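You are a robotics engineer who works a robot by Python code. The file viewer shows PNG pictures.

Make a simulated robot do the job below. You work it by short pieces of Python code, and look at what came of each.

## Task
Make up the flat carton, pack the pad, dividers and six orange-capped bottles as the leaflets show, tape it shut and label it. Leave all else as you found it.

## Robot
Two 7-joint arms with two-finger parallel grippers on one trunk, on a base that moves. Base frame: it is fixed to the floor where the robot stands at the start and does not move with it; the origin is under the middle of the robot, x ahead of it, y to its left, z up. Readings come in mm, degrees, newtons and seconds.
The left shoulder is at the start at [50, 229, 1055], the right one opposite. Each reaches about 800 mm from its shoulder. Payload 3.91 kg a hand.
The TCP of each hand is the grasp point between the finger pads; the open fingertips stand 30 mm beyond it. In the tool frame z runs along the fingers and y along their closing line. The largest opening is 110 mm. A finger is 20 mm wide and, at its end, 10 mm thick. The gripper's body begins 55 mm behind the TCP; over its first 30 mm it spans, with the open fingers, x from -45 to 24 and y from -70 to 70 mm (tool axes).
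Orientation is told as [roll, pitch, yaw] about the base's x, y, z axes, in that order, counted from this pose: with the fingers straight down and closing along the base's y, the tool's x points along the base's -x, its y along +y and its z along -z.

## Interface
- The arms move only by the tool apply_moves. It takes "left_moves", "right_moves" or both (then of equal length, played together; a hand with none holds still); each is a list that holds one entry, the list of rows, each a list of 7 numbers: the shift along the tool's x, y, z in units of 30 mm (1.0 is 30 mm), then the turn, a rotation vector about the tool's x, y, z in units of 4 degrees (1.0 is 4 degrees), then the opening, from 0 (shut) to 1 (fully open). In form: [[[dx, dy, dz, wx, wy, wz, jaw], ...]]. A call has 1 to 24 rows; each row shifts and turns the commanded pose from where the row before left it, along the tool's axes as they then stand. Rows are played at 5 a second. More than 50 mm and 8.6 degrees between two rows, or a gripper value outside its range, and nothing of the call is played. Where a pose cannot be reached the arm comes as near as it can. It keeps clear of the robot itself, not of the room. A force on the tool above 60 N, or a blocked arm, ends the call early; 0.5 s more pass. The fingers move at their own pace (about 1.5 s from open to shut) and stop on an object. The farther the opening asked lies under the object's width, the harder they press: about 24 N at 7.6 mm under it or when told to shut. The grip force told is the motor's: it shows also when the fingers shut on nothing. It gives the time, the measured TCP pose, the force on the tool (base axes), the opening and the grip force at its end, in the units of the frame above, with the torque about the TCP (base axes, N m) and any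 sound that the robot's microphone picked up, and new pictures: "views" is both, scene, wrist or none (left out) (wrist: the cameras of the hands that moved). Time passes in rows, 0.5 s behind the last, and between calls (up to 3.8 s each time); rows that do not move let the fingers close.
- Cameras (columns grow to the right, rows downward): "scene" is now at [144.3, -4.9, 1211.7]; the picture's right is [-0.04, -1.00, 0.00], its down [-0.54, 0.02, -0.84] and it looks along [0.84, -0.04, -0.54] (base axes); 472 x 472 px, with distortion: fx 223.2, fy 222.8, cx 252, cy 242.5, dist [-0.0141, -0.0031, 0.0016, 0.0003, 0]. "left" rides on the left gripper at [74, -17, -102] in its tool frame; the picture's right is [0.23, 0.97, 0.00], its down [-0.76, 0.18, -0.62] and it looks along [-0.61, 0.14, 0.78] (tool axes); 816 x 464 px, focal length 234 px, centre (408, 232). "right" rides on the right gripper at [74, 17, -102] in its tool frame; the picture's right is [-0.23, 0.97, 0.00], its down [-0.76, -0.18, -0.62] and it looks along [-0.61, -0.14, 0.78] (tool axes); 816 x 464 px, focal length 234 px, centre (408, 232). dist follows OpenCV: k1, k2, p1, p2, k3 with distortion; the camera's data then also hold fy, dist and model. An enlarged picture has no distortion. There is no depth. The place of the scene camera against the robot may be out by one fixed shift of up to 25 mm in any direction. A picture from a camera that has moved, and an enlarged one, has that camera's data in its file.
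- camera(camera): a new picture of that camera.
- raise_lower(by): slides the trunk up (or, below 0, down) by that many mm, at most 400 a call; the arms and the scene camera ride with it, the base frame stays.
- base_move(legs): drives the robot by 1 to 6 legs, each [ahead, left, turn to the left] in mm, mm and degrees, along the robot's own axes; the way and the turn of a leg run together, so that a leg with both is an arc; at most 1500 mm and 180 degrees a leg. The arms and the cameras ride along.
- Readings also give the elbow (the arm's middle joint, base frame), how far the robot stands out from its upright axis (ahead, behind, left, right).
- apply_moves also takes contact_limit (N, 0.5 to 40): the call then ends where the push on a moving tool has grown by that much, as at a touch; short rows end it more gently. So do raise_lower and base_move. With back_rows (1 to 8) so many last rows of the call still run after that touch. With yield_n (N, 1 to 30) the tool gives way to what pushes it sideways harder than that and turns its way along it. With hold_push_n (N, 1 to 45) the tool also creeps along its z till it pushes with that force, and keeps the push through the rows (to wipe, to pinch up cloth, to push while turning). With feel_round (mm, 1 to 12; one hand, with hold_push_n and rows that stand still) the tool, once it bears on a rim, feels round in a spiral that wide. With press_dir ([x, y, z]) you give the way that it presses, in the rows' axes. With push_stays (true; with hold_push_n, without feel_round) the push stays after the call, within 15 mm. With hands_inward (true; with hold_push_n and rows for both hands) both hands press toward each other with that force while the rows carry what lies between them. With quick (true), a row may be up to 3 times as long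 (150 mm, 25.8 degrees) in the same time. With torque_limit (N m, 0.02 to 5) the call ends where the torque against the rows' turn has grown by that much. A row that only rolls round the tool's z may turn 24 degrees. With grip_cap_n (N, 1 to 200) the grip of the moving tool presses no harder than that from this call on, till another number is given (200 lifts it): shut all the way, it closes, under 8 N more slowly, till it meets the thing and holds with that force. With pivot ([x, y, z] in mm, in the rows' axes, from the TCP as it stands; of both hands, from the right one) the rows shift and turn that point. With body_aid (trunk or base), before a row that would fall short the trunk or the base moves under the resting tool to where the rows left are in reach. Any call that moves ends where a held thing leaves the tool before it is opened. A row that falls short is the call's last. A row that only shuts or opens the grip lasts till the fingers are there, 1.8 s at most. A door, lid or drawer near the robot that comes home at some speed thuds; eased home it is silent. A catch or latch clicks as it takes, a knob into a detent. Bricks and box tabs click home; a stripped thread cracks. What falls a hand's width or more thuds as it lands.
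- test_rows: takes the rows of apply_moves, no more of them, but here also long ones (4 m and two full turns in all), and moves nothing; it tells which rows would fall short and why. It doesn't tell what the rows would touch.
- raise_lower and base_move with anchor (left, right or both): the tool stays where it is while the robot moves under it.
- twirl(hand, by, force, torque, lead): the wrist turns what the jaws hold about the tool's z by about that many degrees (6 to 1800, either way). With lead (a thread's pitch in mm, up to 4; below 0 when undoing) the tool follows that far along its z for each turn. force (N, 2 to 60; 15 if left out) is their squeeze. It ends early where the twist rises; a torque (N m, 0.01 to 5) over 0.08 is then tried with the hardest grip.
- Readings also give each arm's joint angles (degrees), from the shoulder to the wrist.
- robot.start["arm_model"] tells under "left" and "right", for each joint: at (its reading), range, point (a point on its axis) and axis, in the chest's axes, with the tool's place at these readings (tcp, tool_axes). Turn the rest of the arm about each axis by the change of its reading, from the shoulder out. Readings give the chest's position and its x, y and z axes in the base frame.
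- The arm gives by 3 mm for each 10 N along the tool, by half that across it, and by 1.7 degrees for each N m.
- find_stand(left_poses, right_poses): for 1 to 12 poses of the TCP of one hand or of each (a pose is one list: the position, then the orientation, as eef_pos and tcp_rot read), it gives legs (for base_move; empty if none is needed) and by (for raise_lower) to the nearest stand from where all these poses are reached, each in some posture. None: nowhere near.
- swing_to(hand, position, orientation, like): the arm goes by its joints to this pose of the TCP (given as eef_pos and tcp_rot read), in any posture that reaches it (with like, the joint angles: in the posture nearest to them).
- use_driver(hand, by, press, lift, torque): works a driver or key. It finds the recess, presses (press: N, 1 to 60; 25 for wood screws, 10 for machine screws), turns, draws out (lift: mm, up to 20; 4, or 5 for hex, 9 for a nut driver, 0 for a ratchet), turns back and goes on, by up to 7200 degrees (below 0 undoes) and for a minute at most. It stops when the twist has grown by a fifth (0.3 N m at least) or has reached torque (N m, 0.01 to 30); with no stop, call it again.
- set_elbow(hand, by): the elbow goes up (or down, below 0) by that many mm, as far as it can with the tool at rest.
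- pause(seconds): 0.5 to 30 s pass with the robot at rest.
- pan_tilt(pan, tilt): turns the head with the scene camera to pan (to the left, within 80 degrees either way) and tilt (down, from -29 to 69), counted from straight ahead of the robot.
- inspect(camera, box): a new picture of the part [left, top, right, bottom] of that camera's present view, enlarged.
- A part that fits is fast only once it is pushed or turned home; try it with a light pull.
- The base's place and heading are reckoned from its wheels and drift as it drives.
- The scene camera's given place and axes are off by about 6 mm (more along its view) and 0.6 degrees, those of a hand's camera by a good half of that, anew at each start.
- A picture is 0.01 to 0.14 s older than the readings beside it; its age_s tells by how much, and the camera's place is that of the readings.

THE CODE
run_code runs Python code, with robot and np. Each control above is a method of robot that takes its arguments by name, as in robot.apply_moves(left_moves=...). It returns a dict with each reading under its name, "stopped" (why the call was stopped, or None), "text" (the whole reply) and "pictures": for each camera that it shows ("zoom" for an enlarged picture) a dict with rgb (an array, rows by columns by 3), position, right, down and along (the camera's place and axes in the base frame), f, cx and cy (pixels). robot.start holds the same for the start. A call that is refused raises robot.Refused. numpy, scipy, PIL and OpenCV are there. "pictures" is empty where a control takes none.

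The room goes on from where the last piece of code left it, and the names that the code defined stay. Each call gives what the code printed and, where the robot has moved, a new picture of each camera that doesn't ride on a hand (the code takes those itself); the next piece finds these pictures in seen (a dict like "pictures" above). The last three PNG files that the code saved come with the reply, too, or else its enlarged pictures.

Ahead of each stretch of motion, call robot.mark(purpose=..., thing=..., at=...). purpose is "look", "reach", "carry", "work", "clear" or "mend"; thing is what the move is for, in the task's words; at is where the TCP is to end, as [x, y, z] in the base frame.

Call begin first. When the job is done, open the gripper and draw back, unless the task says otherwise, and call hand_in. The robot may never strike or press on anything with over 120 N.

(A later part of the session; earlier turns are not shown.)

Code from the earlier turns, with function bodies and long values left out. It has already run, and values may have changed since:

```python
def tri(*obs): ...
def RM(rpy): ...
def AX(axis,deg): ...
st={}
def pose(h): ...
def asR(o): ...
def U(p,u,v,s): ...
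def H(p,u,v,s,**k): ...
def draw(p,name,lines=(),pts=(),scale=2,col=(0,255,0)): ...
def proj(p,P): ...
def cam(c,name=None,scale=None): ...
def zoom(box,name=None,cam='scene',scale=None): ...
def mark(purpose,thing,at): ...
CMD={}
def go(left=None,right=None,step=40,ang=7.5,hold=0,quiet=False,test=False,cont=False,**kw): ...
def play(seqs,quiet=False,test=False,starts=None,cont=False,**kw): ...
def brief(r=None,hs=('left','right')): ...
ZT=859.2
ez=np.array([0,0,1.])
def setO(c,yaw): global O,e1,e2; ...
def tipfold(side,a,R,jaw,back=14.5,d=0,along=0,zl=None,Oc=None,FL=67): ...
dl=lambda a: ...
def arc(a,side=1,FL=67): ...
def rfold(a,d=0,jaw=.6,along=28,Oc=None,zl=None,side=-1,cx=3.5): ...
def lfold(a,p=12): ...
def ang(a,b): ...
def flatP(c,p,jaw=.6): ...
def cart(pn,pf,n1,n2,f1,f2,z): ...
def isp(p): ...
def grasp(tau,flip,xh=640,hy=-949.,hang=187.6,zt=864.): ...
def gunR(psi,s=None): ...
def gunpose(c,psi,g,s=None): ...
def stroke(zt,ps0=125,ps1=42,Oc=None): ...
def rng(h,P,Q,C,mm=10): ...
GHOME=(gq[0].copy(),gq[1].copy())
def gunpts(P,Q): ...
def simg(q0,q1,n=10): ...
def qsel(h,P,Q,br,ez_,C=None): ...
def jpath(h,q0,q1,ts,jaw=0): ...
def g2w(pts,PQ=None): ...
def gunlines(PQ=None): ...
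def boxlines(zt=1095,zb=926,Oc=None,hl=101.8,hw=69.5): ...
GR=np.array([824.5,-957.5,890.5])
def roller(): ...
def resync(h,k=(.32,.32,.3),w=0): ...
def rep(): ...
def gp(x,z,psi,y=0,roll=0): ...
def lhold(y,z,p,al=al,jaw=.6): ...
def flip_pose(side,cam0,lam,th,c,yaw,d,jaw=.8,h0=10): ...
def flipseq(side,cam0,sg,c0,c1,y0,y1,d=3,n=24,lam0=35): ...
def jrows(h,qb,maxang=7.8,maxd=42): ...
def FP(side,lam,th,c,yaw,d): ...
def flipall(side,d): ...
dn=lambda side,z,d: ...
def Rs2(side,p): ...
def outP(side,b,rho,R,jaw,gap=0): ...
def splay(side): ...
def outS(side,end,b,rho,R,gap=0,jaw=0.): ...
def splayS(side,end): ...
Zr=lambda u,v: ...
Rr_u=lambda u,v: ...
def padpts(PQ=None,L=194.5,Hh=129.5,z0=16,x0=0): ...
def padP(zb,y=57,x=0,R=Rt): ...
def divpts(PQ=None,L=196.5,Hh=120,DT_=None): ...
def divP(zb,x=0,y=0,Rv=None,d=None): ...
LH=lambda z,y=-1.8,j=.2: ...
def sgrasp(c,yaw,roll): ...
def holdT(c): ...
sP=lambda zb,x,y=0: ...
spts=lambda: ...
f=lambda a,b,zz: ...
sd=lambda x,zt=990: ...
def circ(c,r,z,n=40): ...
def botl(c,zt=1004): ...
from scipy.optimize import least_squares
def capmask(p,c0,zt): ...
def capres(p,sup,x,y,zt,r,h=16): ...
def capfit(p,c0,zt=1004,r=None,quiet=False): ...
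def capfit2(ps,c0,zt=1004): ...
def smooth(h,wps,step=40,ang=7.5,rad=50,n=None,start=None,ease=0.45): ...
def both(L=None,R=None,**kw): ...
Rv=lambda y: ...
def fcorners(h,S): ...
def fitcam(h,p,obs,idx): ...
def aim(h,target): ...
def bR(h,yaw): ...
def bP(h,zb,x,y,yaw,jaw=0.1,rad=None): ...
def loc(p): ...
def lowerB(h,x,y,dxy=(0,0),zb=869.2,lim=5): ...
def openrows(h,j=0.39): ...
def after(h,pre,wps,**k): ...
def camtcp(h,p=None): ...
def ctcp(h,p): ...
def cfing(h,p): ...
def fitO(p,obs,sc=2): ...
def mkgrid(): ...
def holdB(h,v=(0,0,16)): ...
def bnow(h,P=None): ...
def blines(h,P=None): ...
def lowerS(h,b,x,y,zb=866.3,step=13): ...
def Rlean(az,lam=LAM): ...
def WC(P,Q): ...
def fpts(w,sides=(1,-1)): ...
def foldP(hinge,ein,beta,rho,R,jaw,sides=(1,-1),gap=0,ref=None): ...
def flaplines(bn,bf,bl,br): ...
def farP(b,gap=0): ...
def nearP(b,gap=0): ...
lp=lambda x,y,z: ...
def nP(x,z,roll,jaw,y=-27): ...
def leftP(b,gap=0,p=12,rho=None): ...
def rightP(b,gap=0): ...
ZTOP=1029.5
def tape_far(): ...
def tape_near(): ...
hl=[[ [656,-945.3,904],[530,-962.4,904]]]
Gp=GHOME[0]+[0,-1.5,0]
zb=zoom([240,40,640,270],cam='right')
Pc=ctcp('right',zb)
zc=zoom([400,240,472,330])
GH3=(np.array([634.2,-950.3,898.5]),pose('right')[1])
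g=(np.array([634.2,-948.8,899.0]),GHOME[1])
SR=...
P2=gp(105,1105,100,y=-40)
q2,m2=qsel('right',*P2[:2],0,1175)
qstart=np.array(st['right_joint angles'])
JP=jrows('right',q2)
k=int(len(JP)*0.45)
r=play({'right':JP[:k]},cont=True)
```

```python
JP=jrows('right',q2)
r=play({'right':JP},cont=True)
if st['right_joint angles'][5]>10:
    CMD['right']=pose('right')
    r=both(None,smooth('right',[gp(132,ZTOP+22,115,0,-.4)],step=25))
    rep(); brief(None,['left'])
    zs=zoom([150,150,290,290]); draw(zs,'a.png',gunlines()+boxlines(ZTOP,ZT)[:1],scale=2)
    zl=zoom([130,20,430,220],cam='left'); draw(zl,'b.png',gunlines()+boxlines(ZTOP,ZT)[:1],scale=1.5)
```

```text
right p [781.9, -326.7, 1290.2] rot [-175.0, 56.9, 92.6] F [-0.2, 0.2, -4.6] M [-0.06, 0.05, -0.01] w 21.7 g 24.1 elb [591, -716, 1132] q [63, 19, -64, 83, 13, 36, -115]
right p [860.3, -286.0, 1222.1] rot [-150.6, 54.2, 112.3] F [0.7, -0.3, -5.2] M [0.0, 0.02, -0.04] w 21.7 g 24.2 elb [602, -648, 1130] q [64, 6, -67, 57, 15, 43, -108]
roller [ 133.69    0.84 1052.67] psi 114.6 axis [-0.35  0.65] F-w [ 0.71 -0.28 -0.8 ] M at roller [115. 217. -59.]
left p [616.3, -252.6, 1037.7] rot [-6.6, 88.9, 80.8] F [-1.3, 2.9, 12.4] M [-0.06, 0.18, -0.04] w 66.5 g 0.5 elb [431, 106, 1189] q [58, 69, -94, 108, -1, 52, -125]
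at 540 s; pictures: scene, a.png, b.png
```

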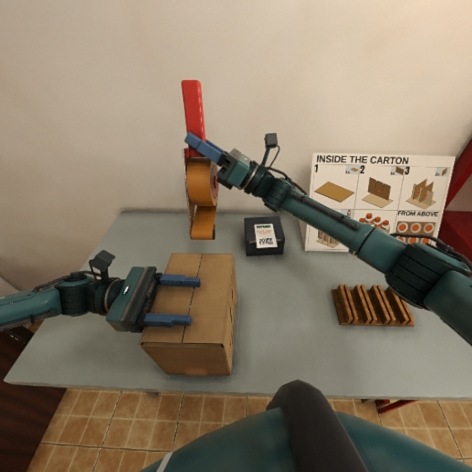

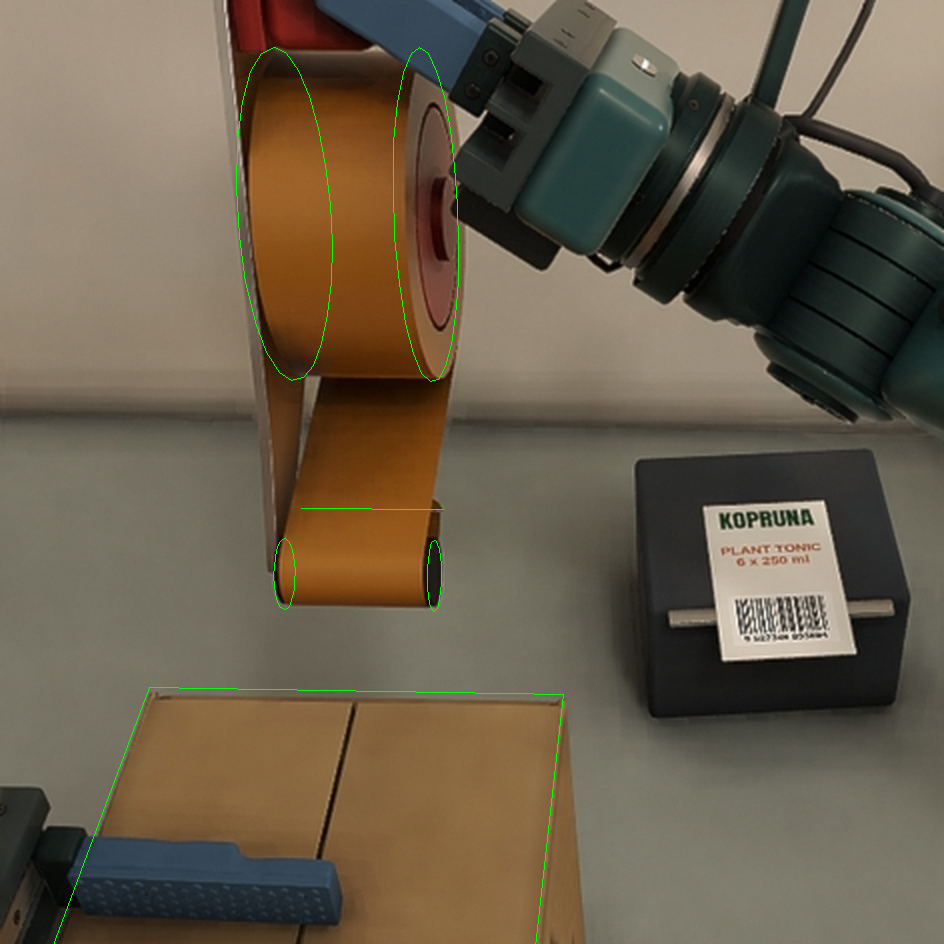

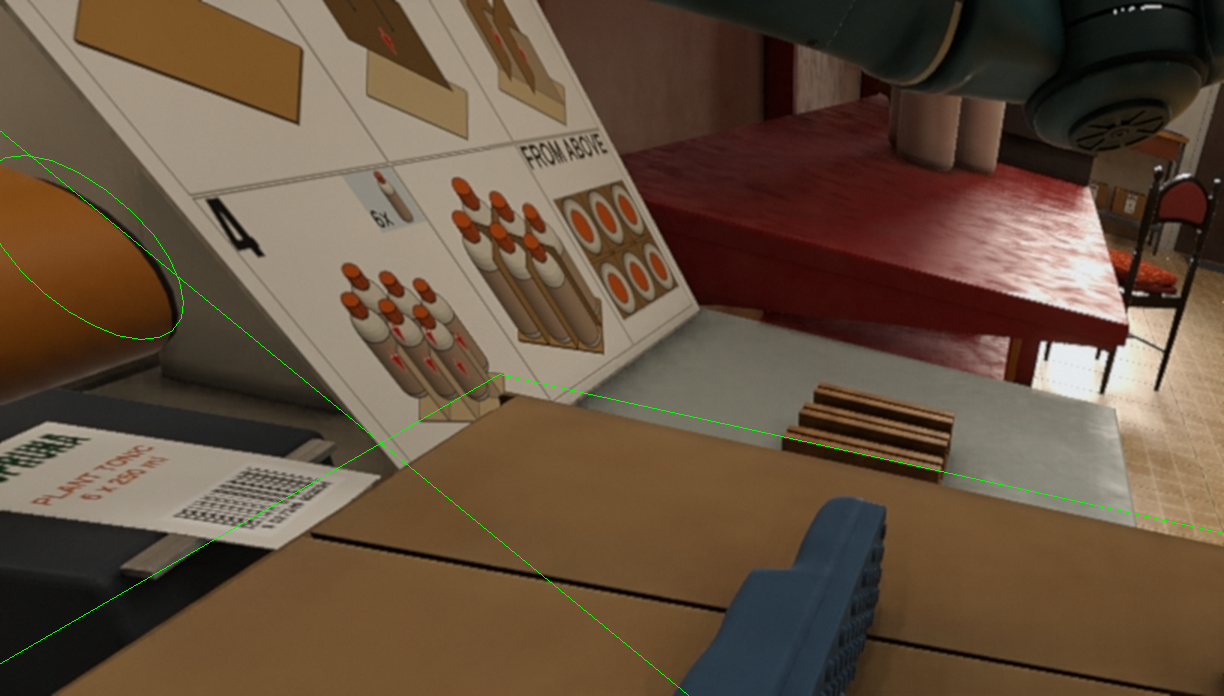

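```python
ZTOP=1029.
mark('work','tape',gp(113.5,ZTOP-47,126.5)[0])
YO=-0.3
SR=smooth('right',[gp(132,ZTOP-20,124,YO,-.4)+(15,),gp(127,ZTOP-47,126.5,YO,-.4)+(6,),gp(117,ZTOP-47,126.5,YO,-.4)],step=18)
SR+=[gp(x,ZTOP-47,126.5,YO,-.4) for x in(114,111.5,109,107,107,107)]
r=both(None,SR); rep(); brief(None,['left']); print(r['text'][-200:])
zl=zoom([60,90,360,320],cam='left'); draw(zl,'b.png',gunlines()[:2]+boxlines(ZTOP,ZT)[:1],scale=1.5)
zs=zoom([150,180,290,320]); draw(zs,'a.png',gunlines()+boxlines(ZTOP,ZT)[:1],scale=2)
```

```text
> heard: rip
right p [869.3, -288.2, 1131.2] rot [-136.2, 49.0, 123.7] F [3.9, -0.9, -3.3] M [-0.09, -0.66, 0.03] w 21.7 g 24.2 elb [589, -632, 1099] q [58, 3, -70, 48, 18, 47, -106]
roller [113.81  -1.1  980.14] psi 125.0 axis [-0.15  0.66] F-w [ 3.93 -0.78  1.1 ] M at roller [ 104. -142.  -32.]
left p [616.3, -252.6, 1037.7] rot [-6.4, 88.9, 81.1] F [-2.5, 2.3, 13.6] M [-0.09, 0.17, -0.02] w 66.5 g 0.2 elb [428, 108, 1195] q [58, 70, -94, 108, -1, 52, -125]
]
stands out: [643.0, 295.0, 575.0, 300.0]
chest position: [270.0, -403.8, 1259.1]
chest axes: [[1.0, -0.0015, 0.0002], [0.0015, 1.0, 0.0], [-0.0002, 0.0, 1.0]]
head pan, tilt: [-0.1, 45.0]
heard: rip
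at 543 s; pictures: scene, b.png, a.png
```

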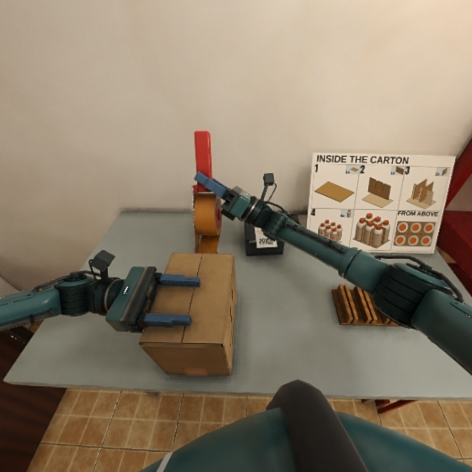

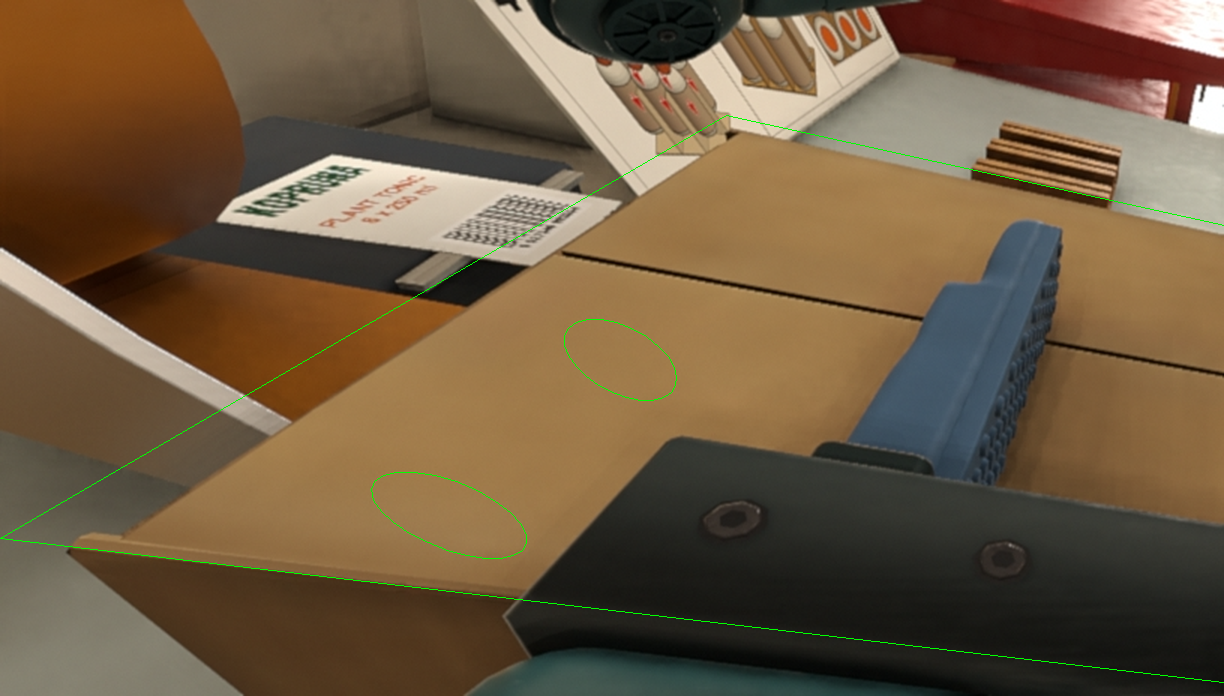

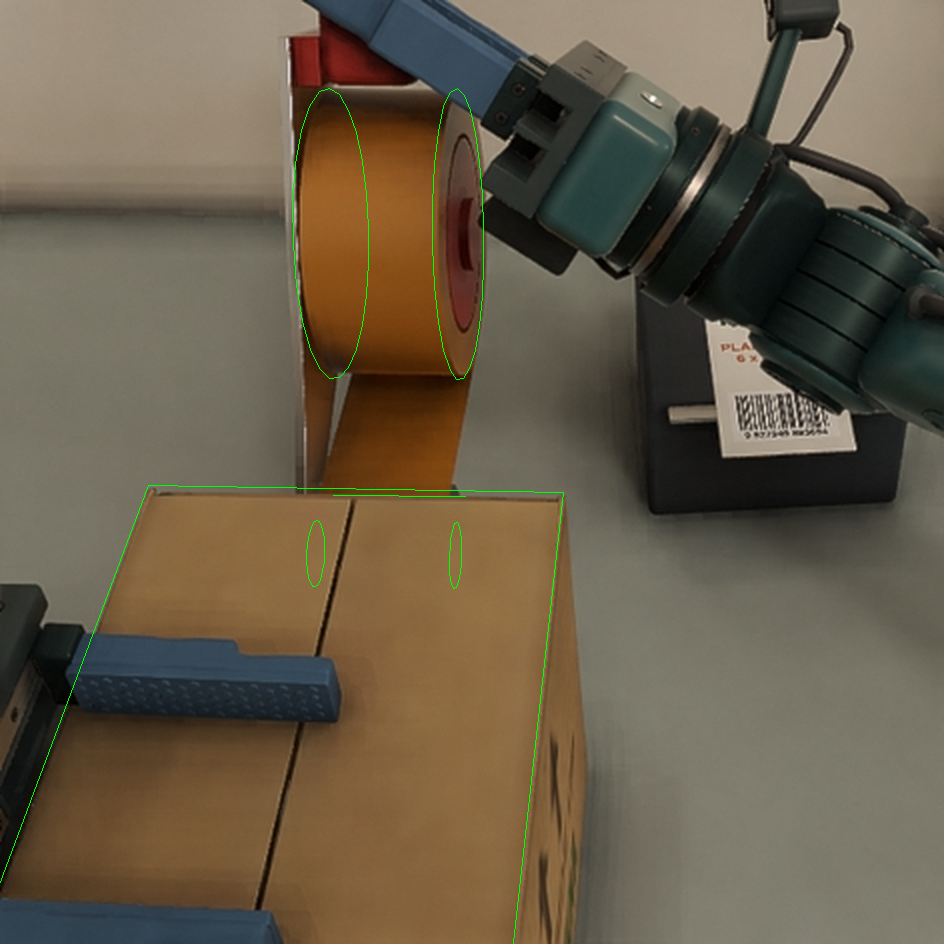

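```python
YO=0.6
pth=[(106,982,126.5),(106,987,126.5),(106,995,126.5),(106,1003,126.5),(106,1011,126),(106.2,1019,125.5),(106,1025,125),(104,1030,124),(100.5,1033,122.5),(96,1034.2,121),(89,1034.3,118.5),(80,1034.3,115),(70,1034.2,111),(60,1034.1,107),(52,1034,104),(50,1034,103),(50,1034,103)]
r=both(None,[gp(x,z_,ps,YO,-.7) for x,z_,ps in pth]); rep(); brief(None,['left'])
zl=zoom([60,60,400,300],cam='left'); draw(zl,'b.png',gunlines()[:2],scale=1.5)
zs=zoom([140,200,260,320]); draw(zs,'a.png',gunlines()[:2]+boxlines(ZTOP,ZT)[:1],scale=2)
```

```text
> heard: rip, rip
right p [743.2, -283.6, 1223.7] rot [-175.4, 58.2, 91.6] F [7.2, -1.3, 6.0] M [-0.31, -1.39, -0.05] w 28.2 g 24.1 elb [571, -694, 1085] q [54, 15, -65, 86, 10, 33, -124]
roller [  61.01   -2.15 1037.95] psi 100.4 axis [-0.55  1.09] F-w [ 7.24 -1.07 10.4 ] M at roller [ -62. -559.  -57.]
left p [616.7, -254.1, 1039.3] rot [-6.7, 88.9, 80.8] F [-1.8, 2.0, 13.0] M [-0.05, 0.19, -0.01] w 66.5 g 0.2 elb [428, 109, 1188] q [58, 69, -94, 108, -1, 53, -125]
at 546 s; pictures: scene, b.png, a.png
```

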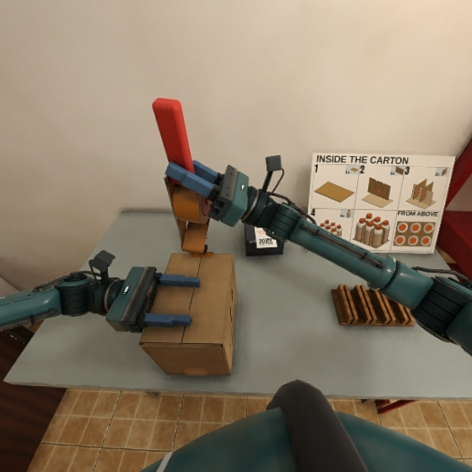

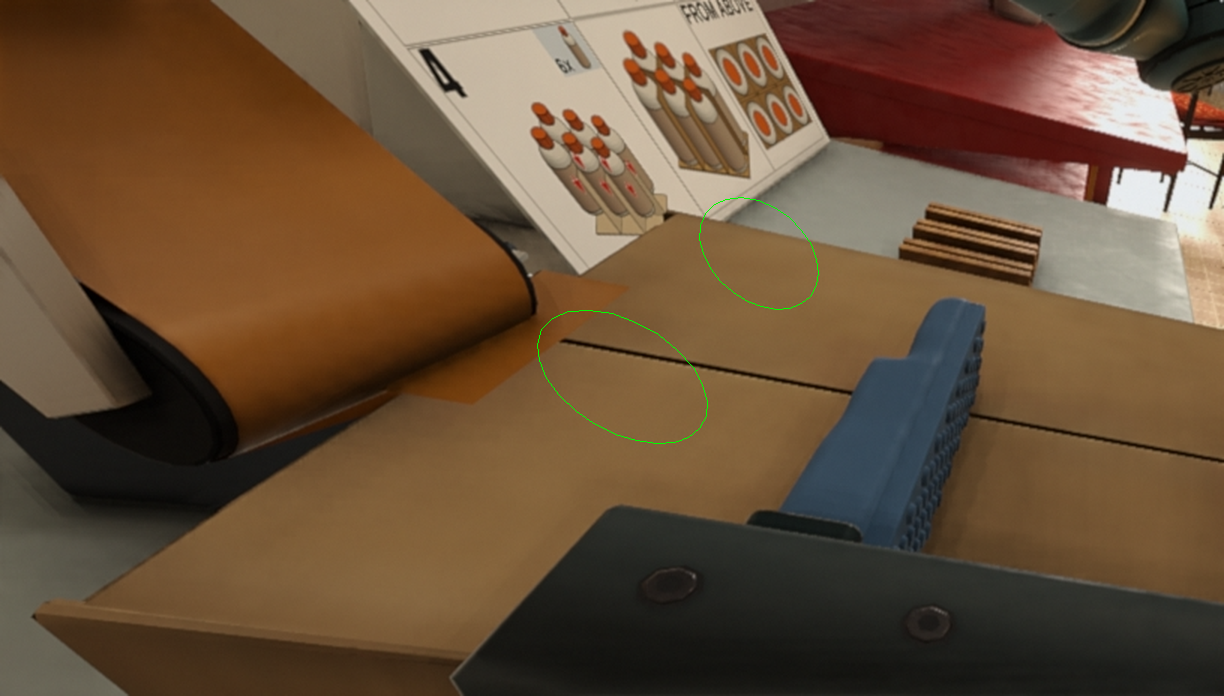

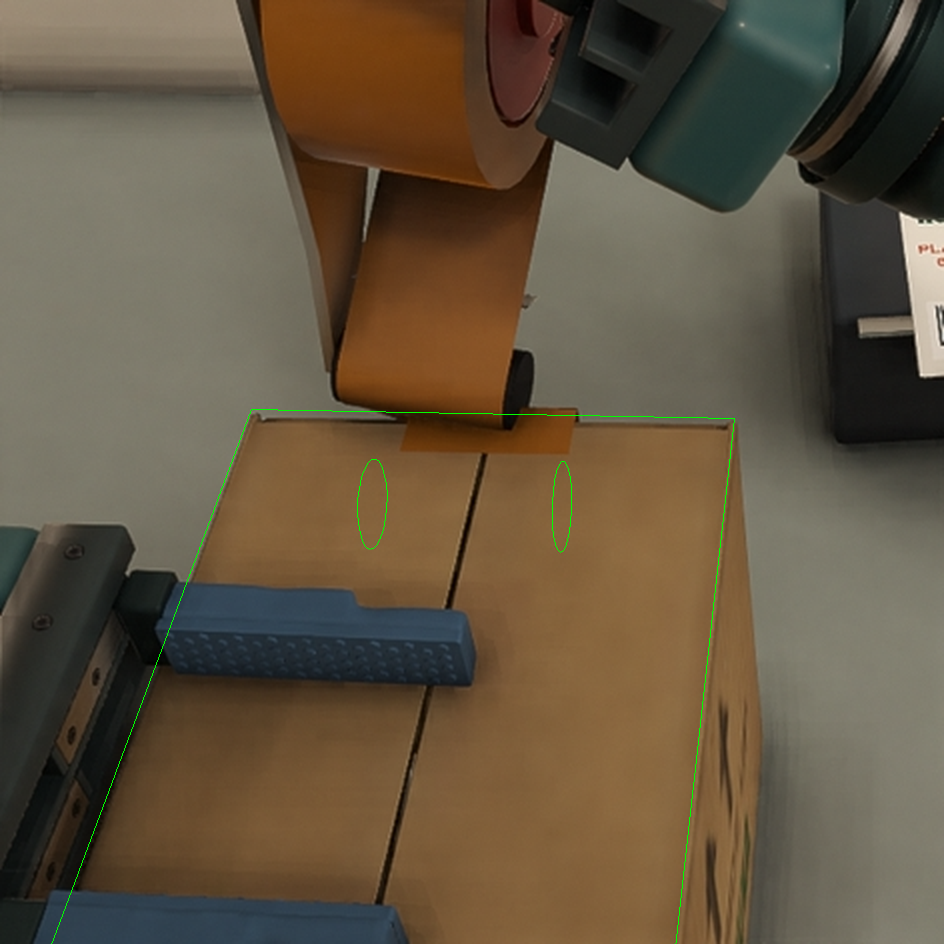

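```python
s1=zoom([120,80,300,300]); draw(s1,'a.png',gunlines(),scale=2)
l1=cam('left'); draw(l1,'b.png',gunlines(),scale=1.5)
r1=cam('right'); draw(r1,'c.png',gunlines(),scale=1.5)
```

```text
at 546 s; pictures: a.png, b.png, c.png
```

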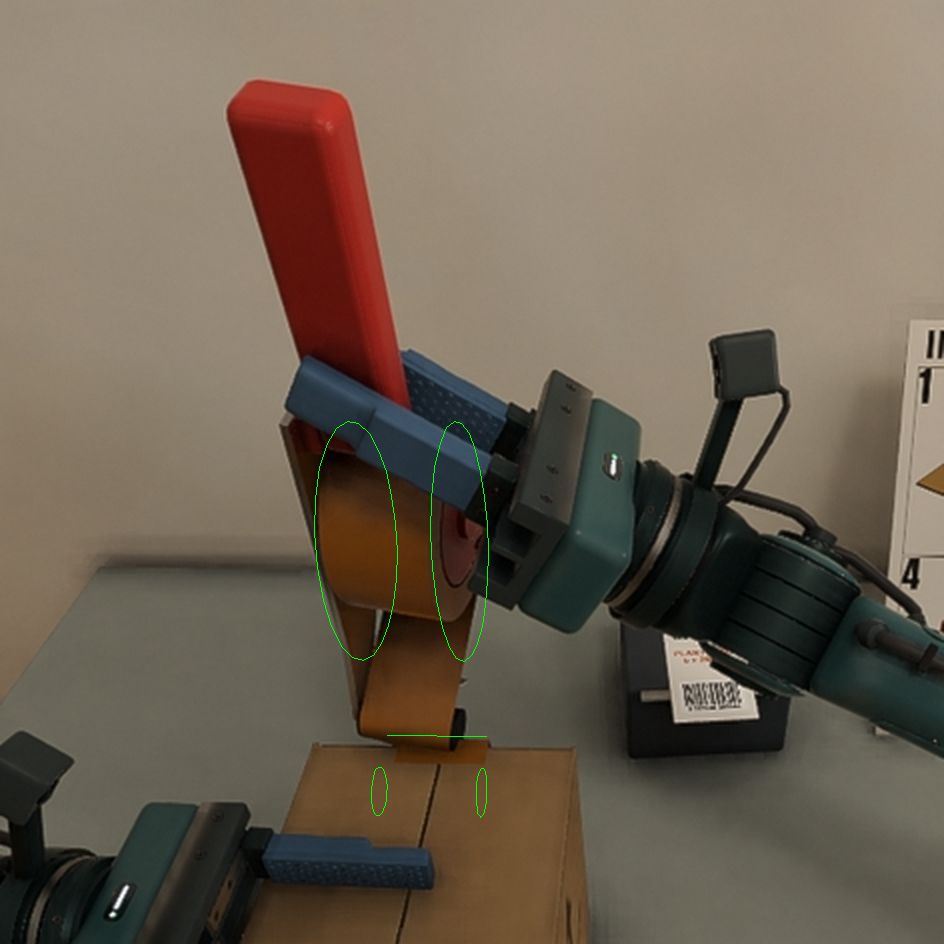

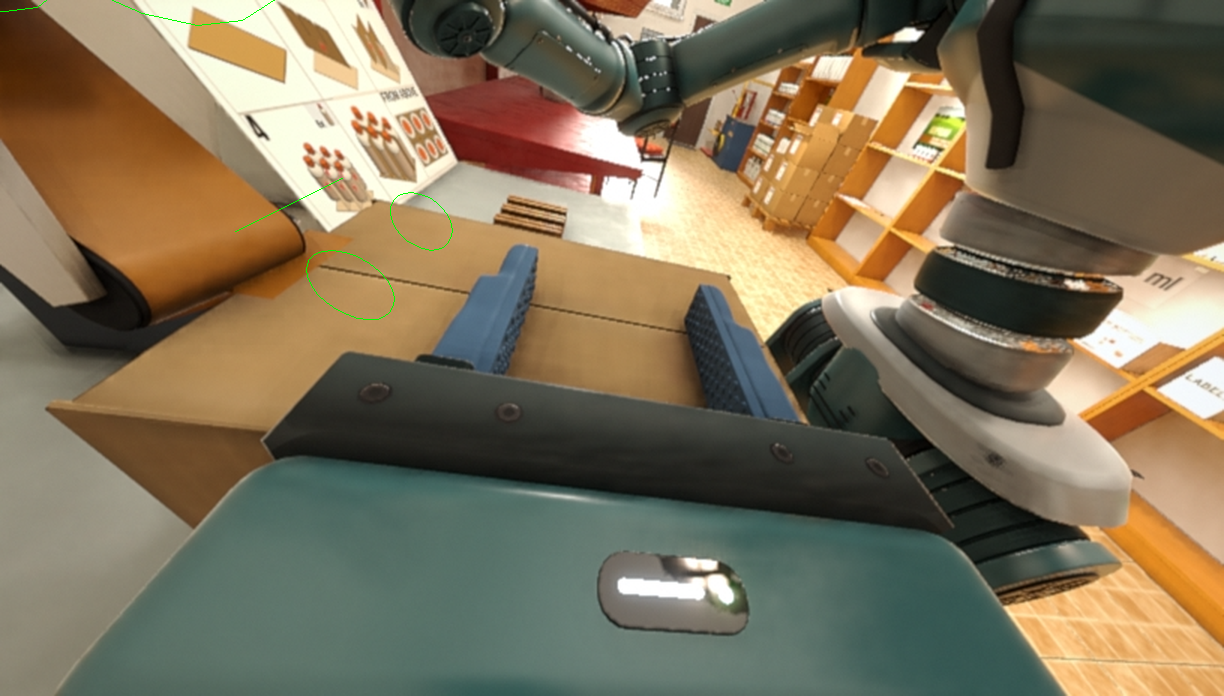

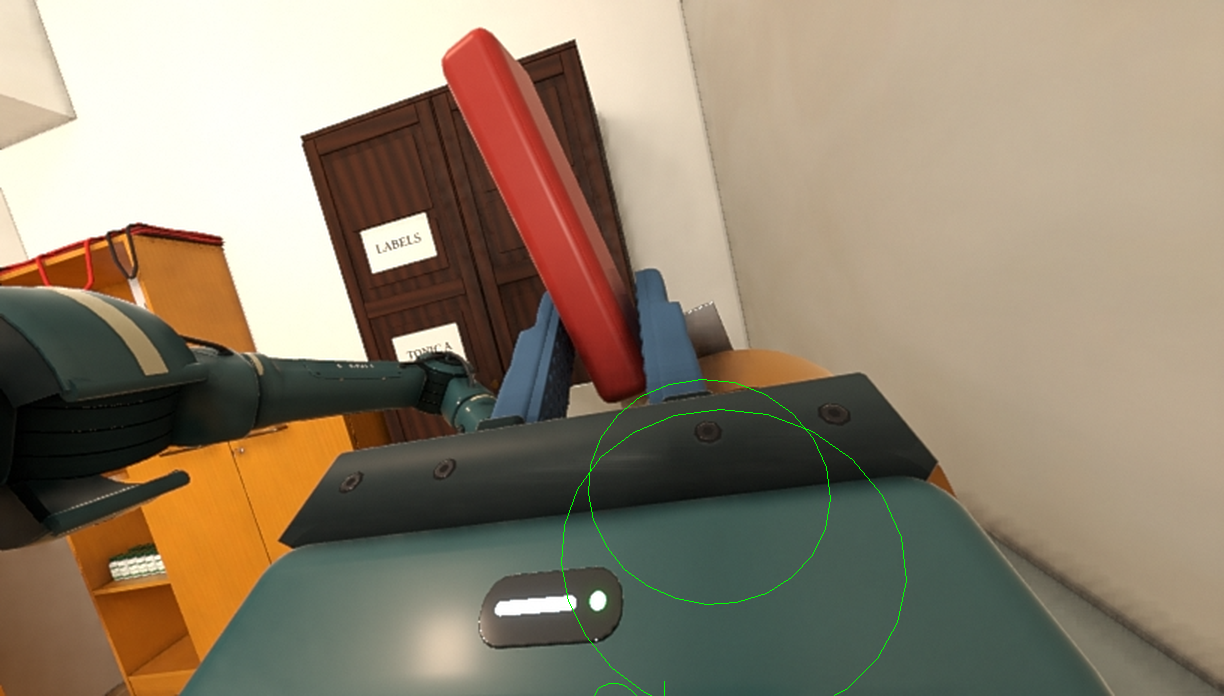

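```python
Pl_,e=tri(U(zs,340,372,2),U(zl,150,385,1.5)); print(loc(Pl_),e)
Pr_,e=tri(U(zs,519,390,2),U(zl,480,272,1.5)); print(loc(Pr_),e)
print('tape end',loc(H(zs,400,451,2,z=1029)),loc(H(zs,573,453,2,z=1029)),loc(H(zl,472,404,1.5,z=1029)),loc(H(zl,628,288,1.5,z=1029)))
z3=zoom([180,235,230,270],'a.png',scale=2)
z4=zoom([70,120,260,230],'b.png',cam='left',scale=1.5)
```

```text
[ 106.58   42.54 1038.86] [1.1, 1.1]
[ 104.69   -8.19 1033.94] [1.5, 1.5]
tape end [  87.21   23.35 1029.  ] [  87.64  -25.34 1029.  ] [  84.49   24.9  1029.  ] [  84.9  -20.1 1029. ]
at 546 s; pictures: a.png, b.png
```

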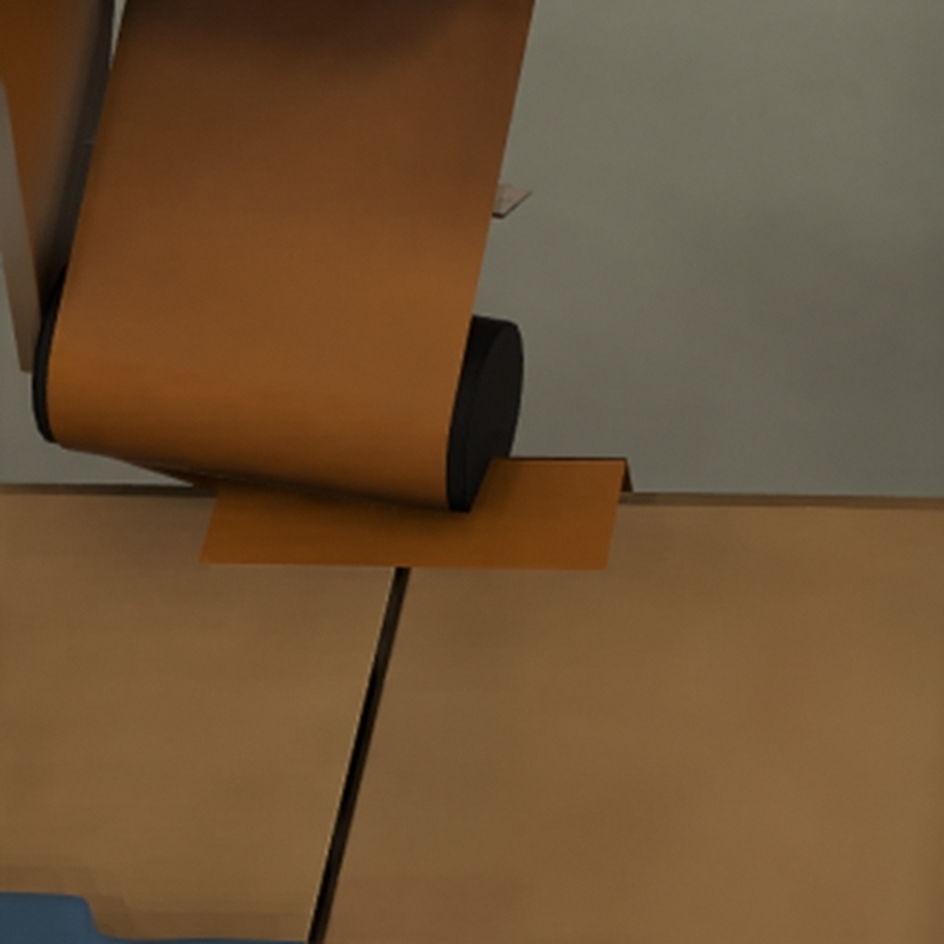

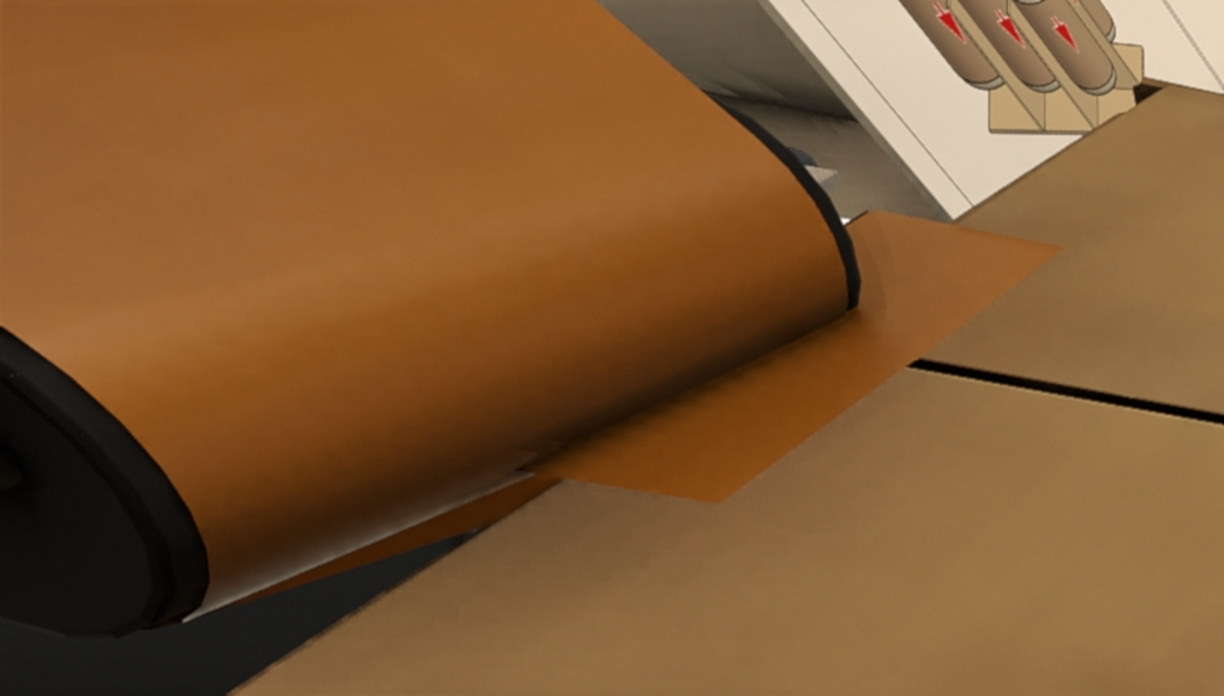

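```python
mark('mend','tape gun',gp(103,1041,106)[0])
pth=[(58,1035,103),(68,1036.3,103.5),(78,1037.6,104),(88,1039,104.5),(96,1040,105),(101,1041,105),(101,1041,105),(101,1041,105)]
r=both(None,[gp(x,z_,ps,YO,-.7) for x,z_,ps in pth]); rep(); brief(None,['left'])
zs=zoom([150,150,290,290]); draw(zs,'a.png',gunlines(),scale=2)
zl=zoom([60,60,400,300],cam='left'); draw(zl,'b.png',gunlines()[:2],scale=1.5)
r1=cam('right'); draw(r1,'c.png',gunlines(),scale=1.5)
```

```text
right p [799.3, -283.9, 1223.1] rot [-167.0, 57.5, 99.0] F [-0.7, 0.1, -3.7] M [-0.06, 0.04, -0.04] w 21.8 g 23.8 elb [588, -675, 1108] q [59, 11, -66, 72, 12, 39, -118]
roller [ 102.56   -0.48 1041.31] psi 104.9 axis [-0.18  0.97] F-w [-0.7   0.08  0.7 ] M at roller [ -18. -168.  -39.]
left p [616.7, -254.1, 1039.3] rot [-7.5, 88.9, 79.9] F [-0.6, 1.3, 11.8] M [-0.04, 0.18, -0.05] w 66.5 g 0.4 elb [428, 109, 1188] q [58, 69, -94, 108, -1, 52, -125]
at 548 s; pictures: scene, a.png, b.png, c.png
```

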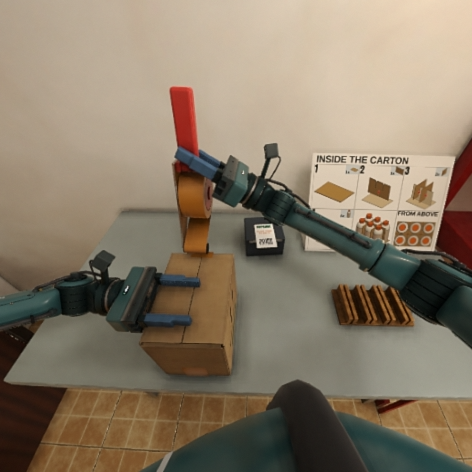

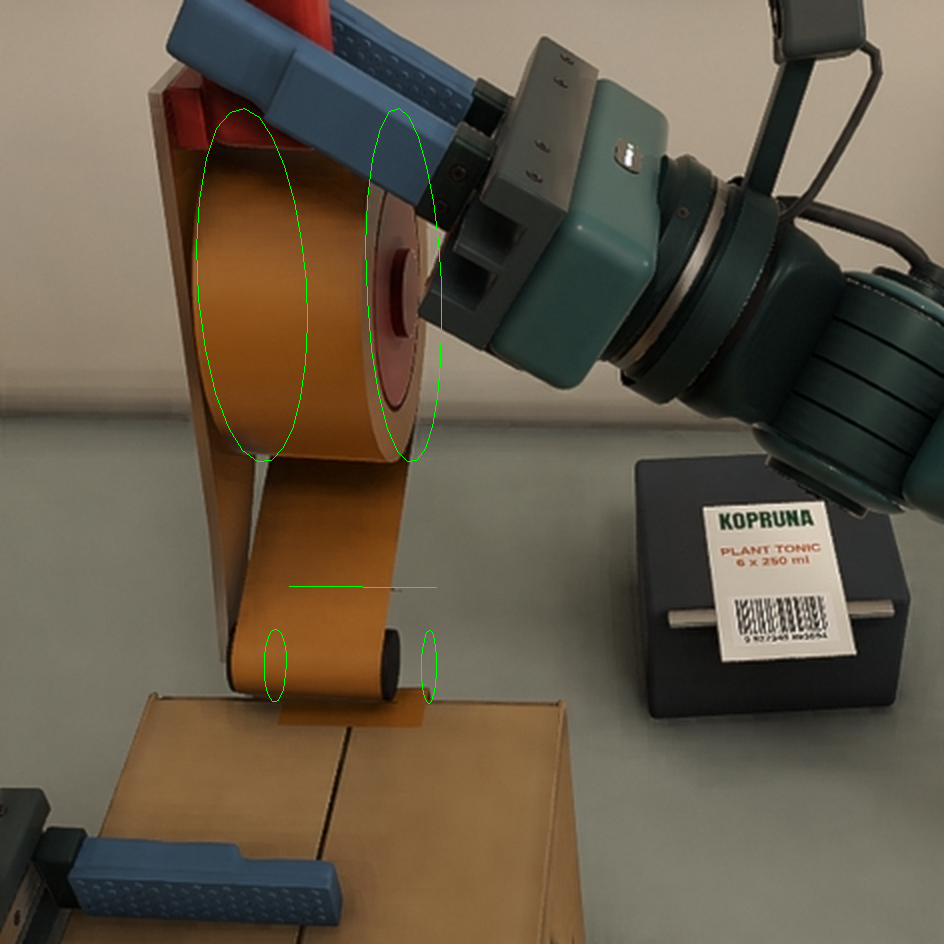

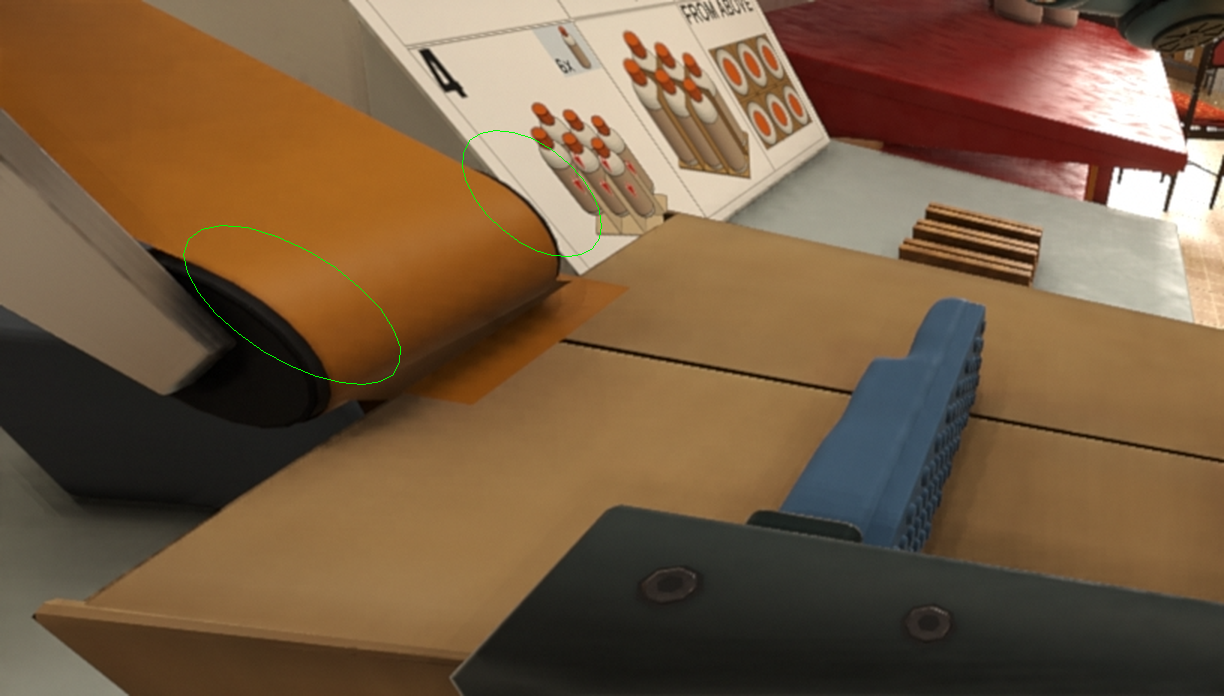

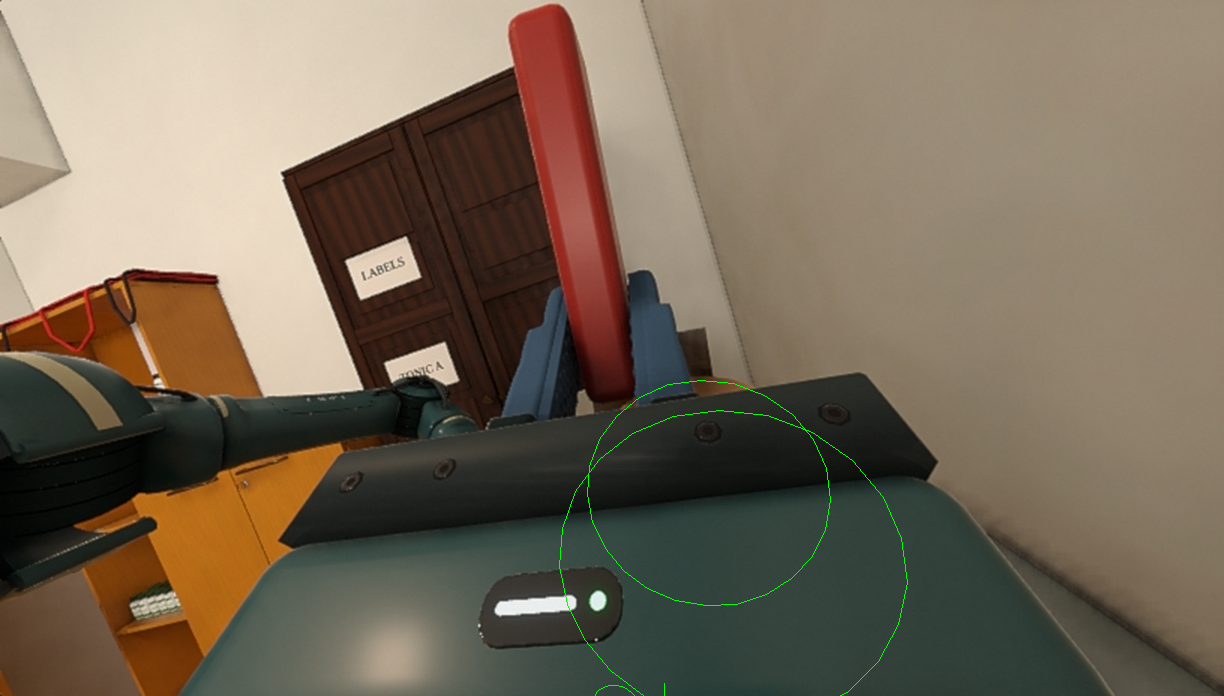

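```python
g_old=g
def gmod(v):
    Q=g_old[1]; c=g_old[0]+Q[:,2]*15; Rr_=AX(Q[:,1],v[0])
    return (c+Rr_@(g_old[0]-c)+Q[:,0]*v[1]+Q[:,2]*v[2],Rr_@Q)
def res(v):
    global g
    g=gmod(v); E=g2w(GR+np.array([[0,0,25.5],[0,0,-25.5]])); Rc_=g2w(np.array([[712.3,-911.8,888+24]]))
    a_=((proj(zs,E)+.5)*2-.5-[[391,665],[238,657]]).ravel()/3
    b_=((proj(zl,E[1:])+.5)*1.5-.5-[[222,345]]).ravel()/8
    c_=((proj(zs,Rc_)+.5)*2-.5-[[395,291]]).ravel()/5
    return np.r_[a_,b_,c_,v[1]*.3,v[2]*.3]
s=least_squares(res,[0,0,0]); print(s.x,np.round(s.fun,1)); g=gmod(s.x); rep()
draw(zs,'a.png',gunlines(),scale=2); draw(zl,'b.png',gunlines()[:2],scale=1.5)
```

```text
[-3.19  0.01 -0.65] [ 1.3  1.2  0.7  1.3 -2.  -1.  -0.8  0.3  0.  -0.2]
roller [ 102.64   10.94 1041.57] psi 104.9 axis [-0.57 -2.19] F-w [-0.7   0.08  0.7 ] M at roller [  -7. -168.  -48.]
at 548 s; pictures: a.png, b.png
```

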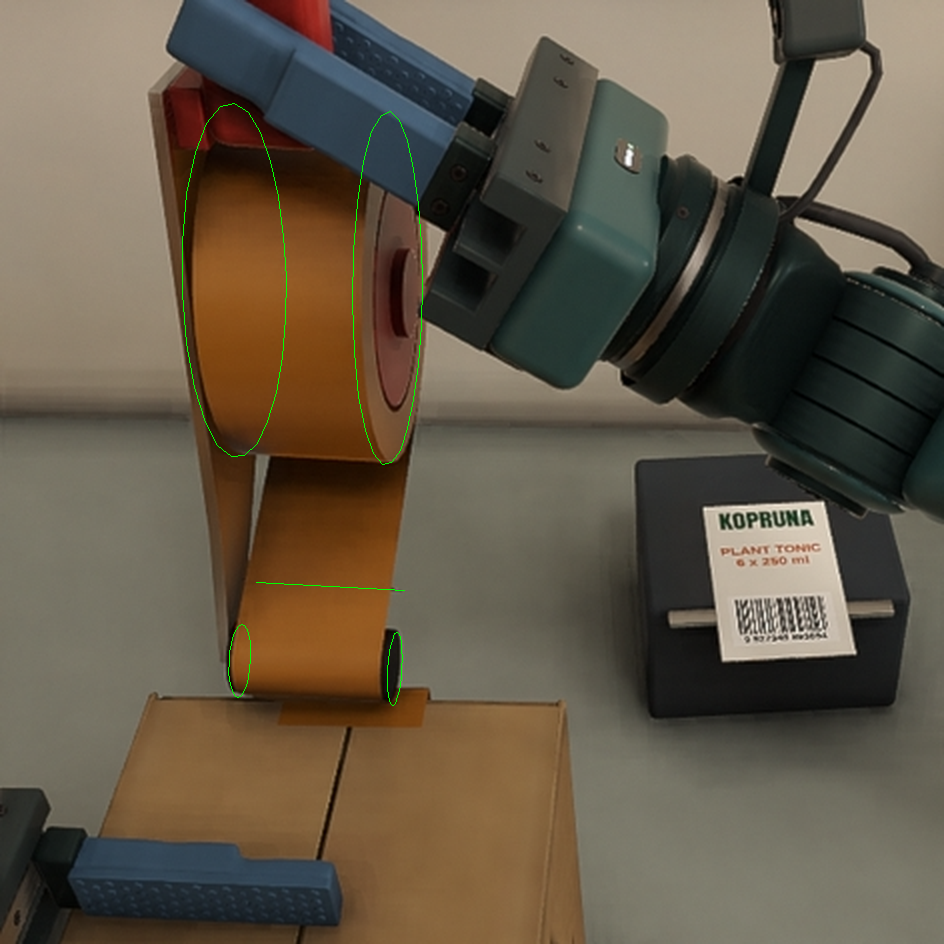

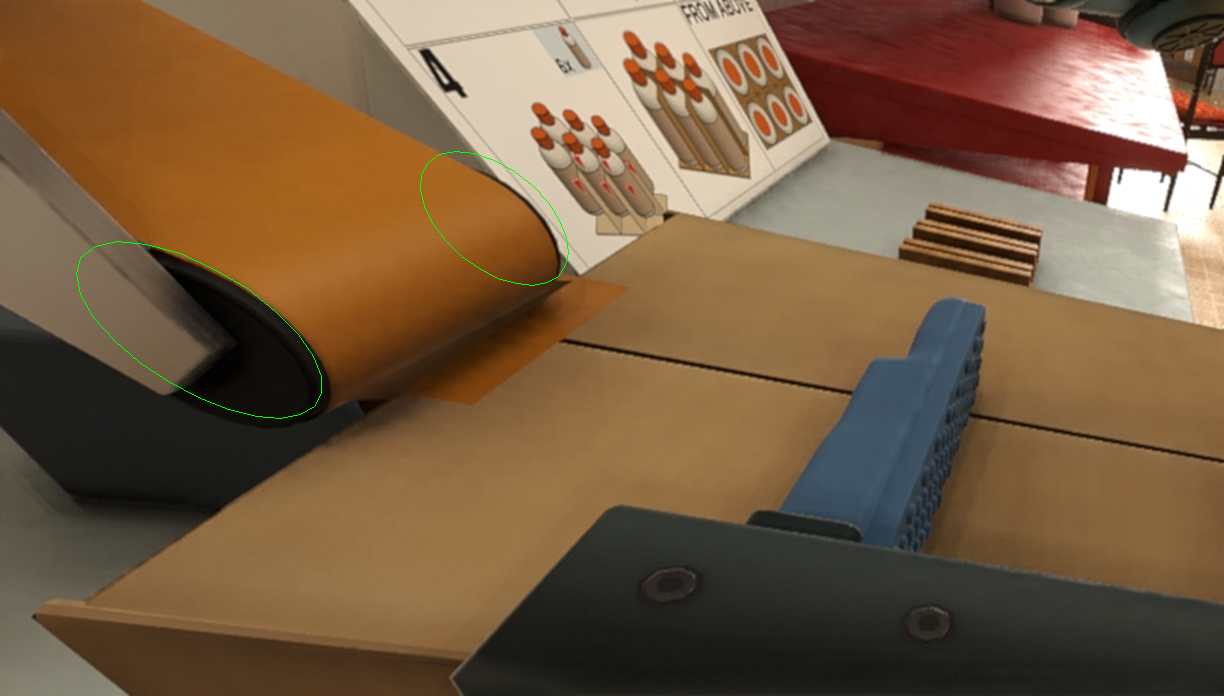

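```python
YO=0.; RL=-.4
pth=[(101,1042.3,105,6),(98.5,1042.5,105,0),(96,1041.5,105,0),(95,1039,105,0),(94.5,1037,105,0),(94,1036,105,0),(94,1036,105,0),(94,1036,105,0)]
r=both(None,[gp(x,z_,ps,y,RL) for x,z_,ps,y in pth]); rep(); brief(None,['left'])
zs=zoom([160,210,250,300]); draw(zs,'a.png',gunlines()[:2],scale=2)
zl=zoom([60,60,400,300],cam='left'); draw(zl,'b.png',gunlines()[:2],scale=1.5)
```

```text
right p [791.8, -285.9, 1221.8] rot [-165.4, 59.8, 101.1] F [0.6, -0.3, 3.5] M [0.02, 0.3, 0.0] w 21.8 g 23.6 elb [586, -685, 1108] q [60, 13, -68, 75, 12, 37, -116]
roller [  93.95    0.29 1040.07] psi 105.2 axis [0.16 0.23] F-w [ 0.61 -0.28  7.9 ] M at roller [ 63. -87. -11.]
left p [616.7, -254.1, 1039.3] rot [-8.1, 88.9, 79.3] F [1.8, 1.8, 12.3] M [-0.03, 0.22, -0.1] w 66.5 g 0.4 elb [428, 109, 1188] q [58, 69, -94, 108, -1, 52, -125]
at 550 s; pictures: scene, a.png, b.png
```

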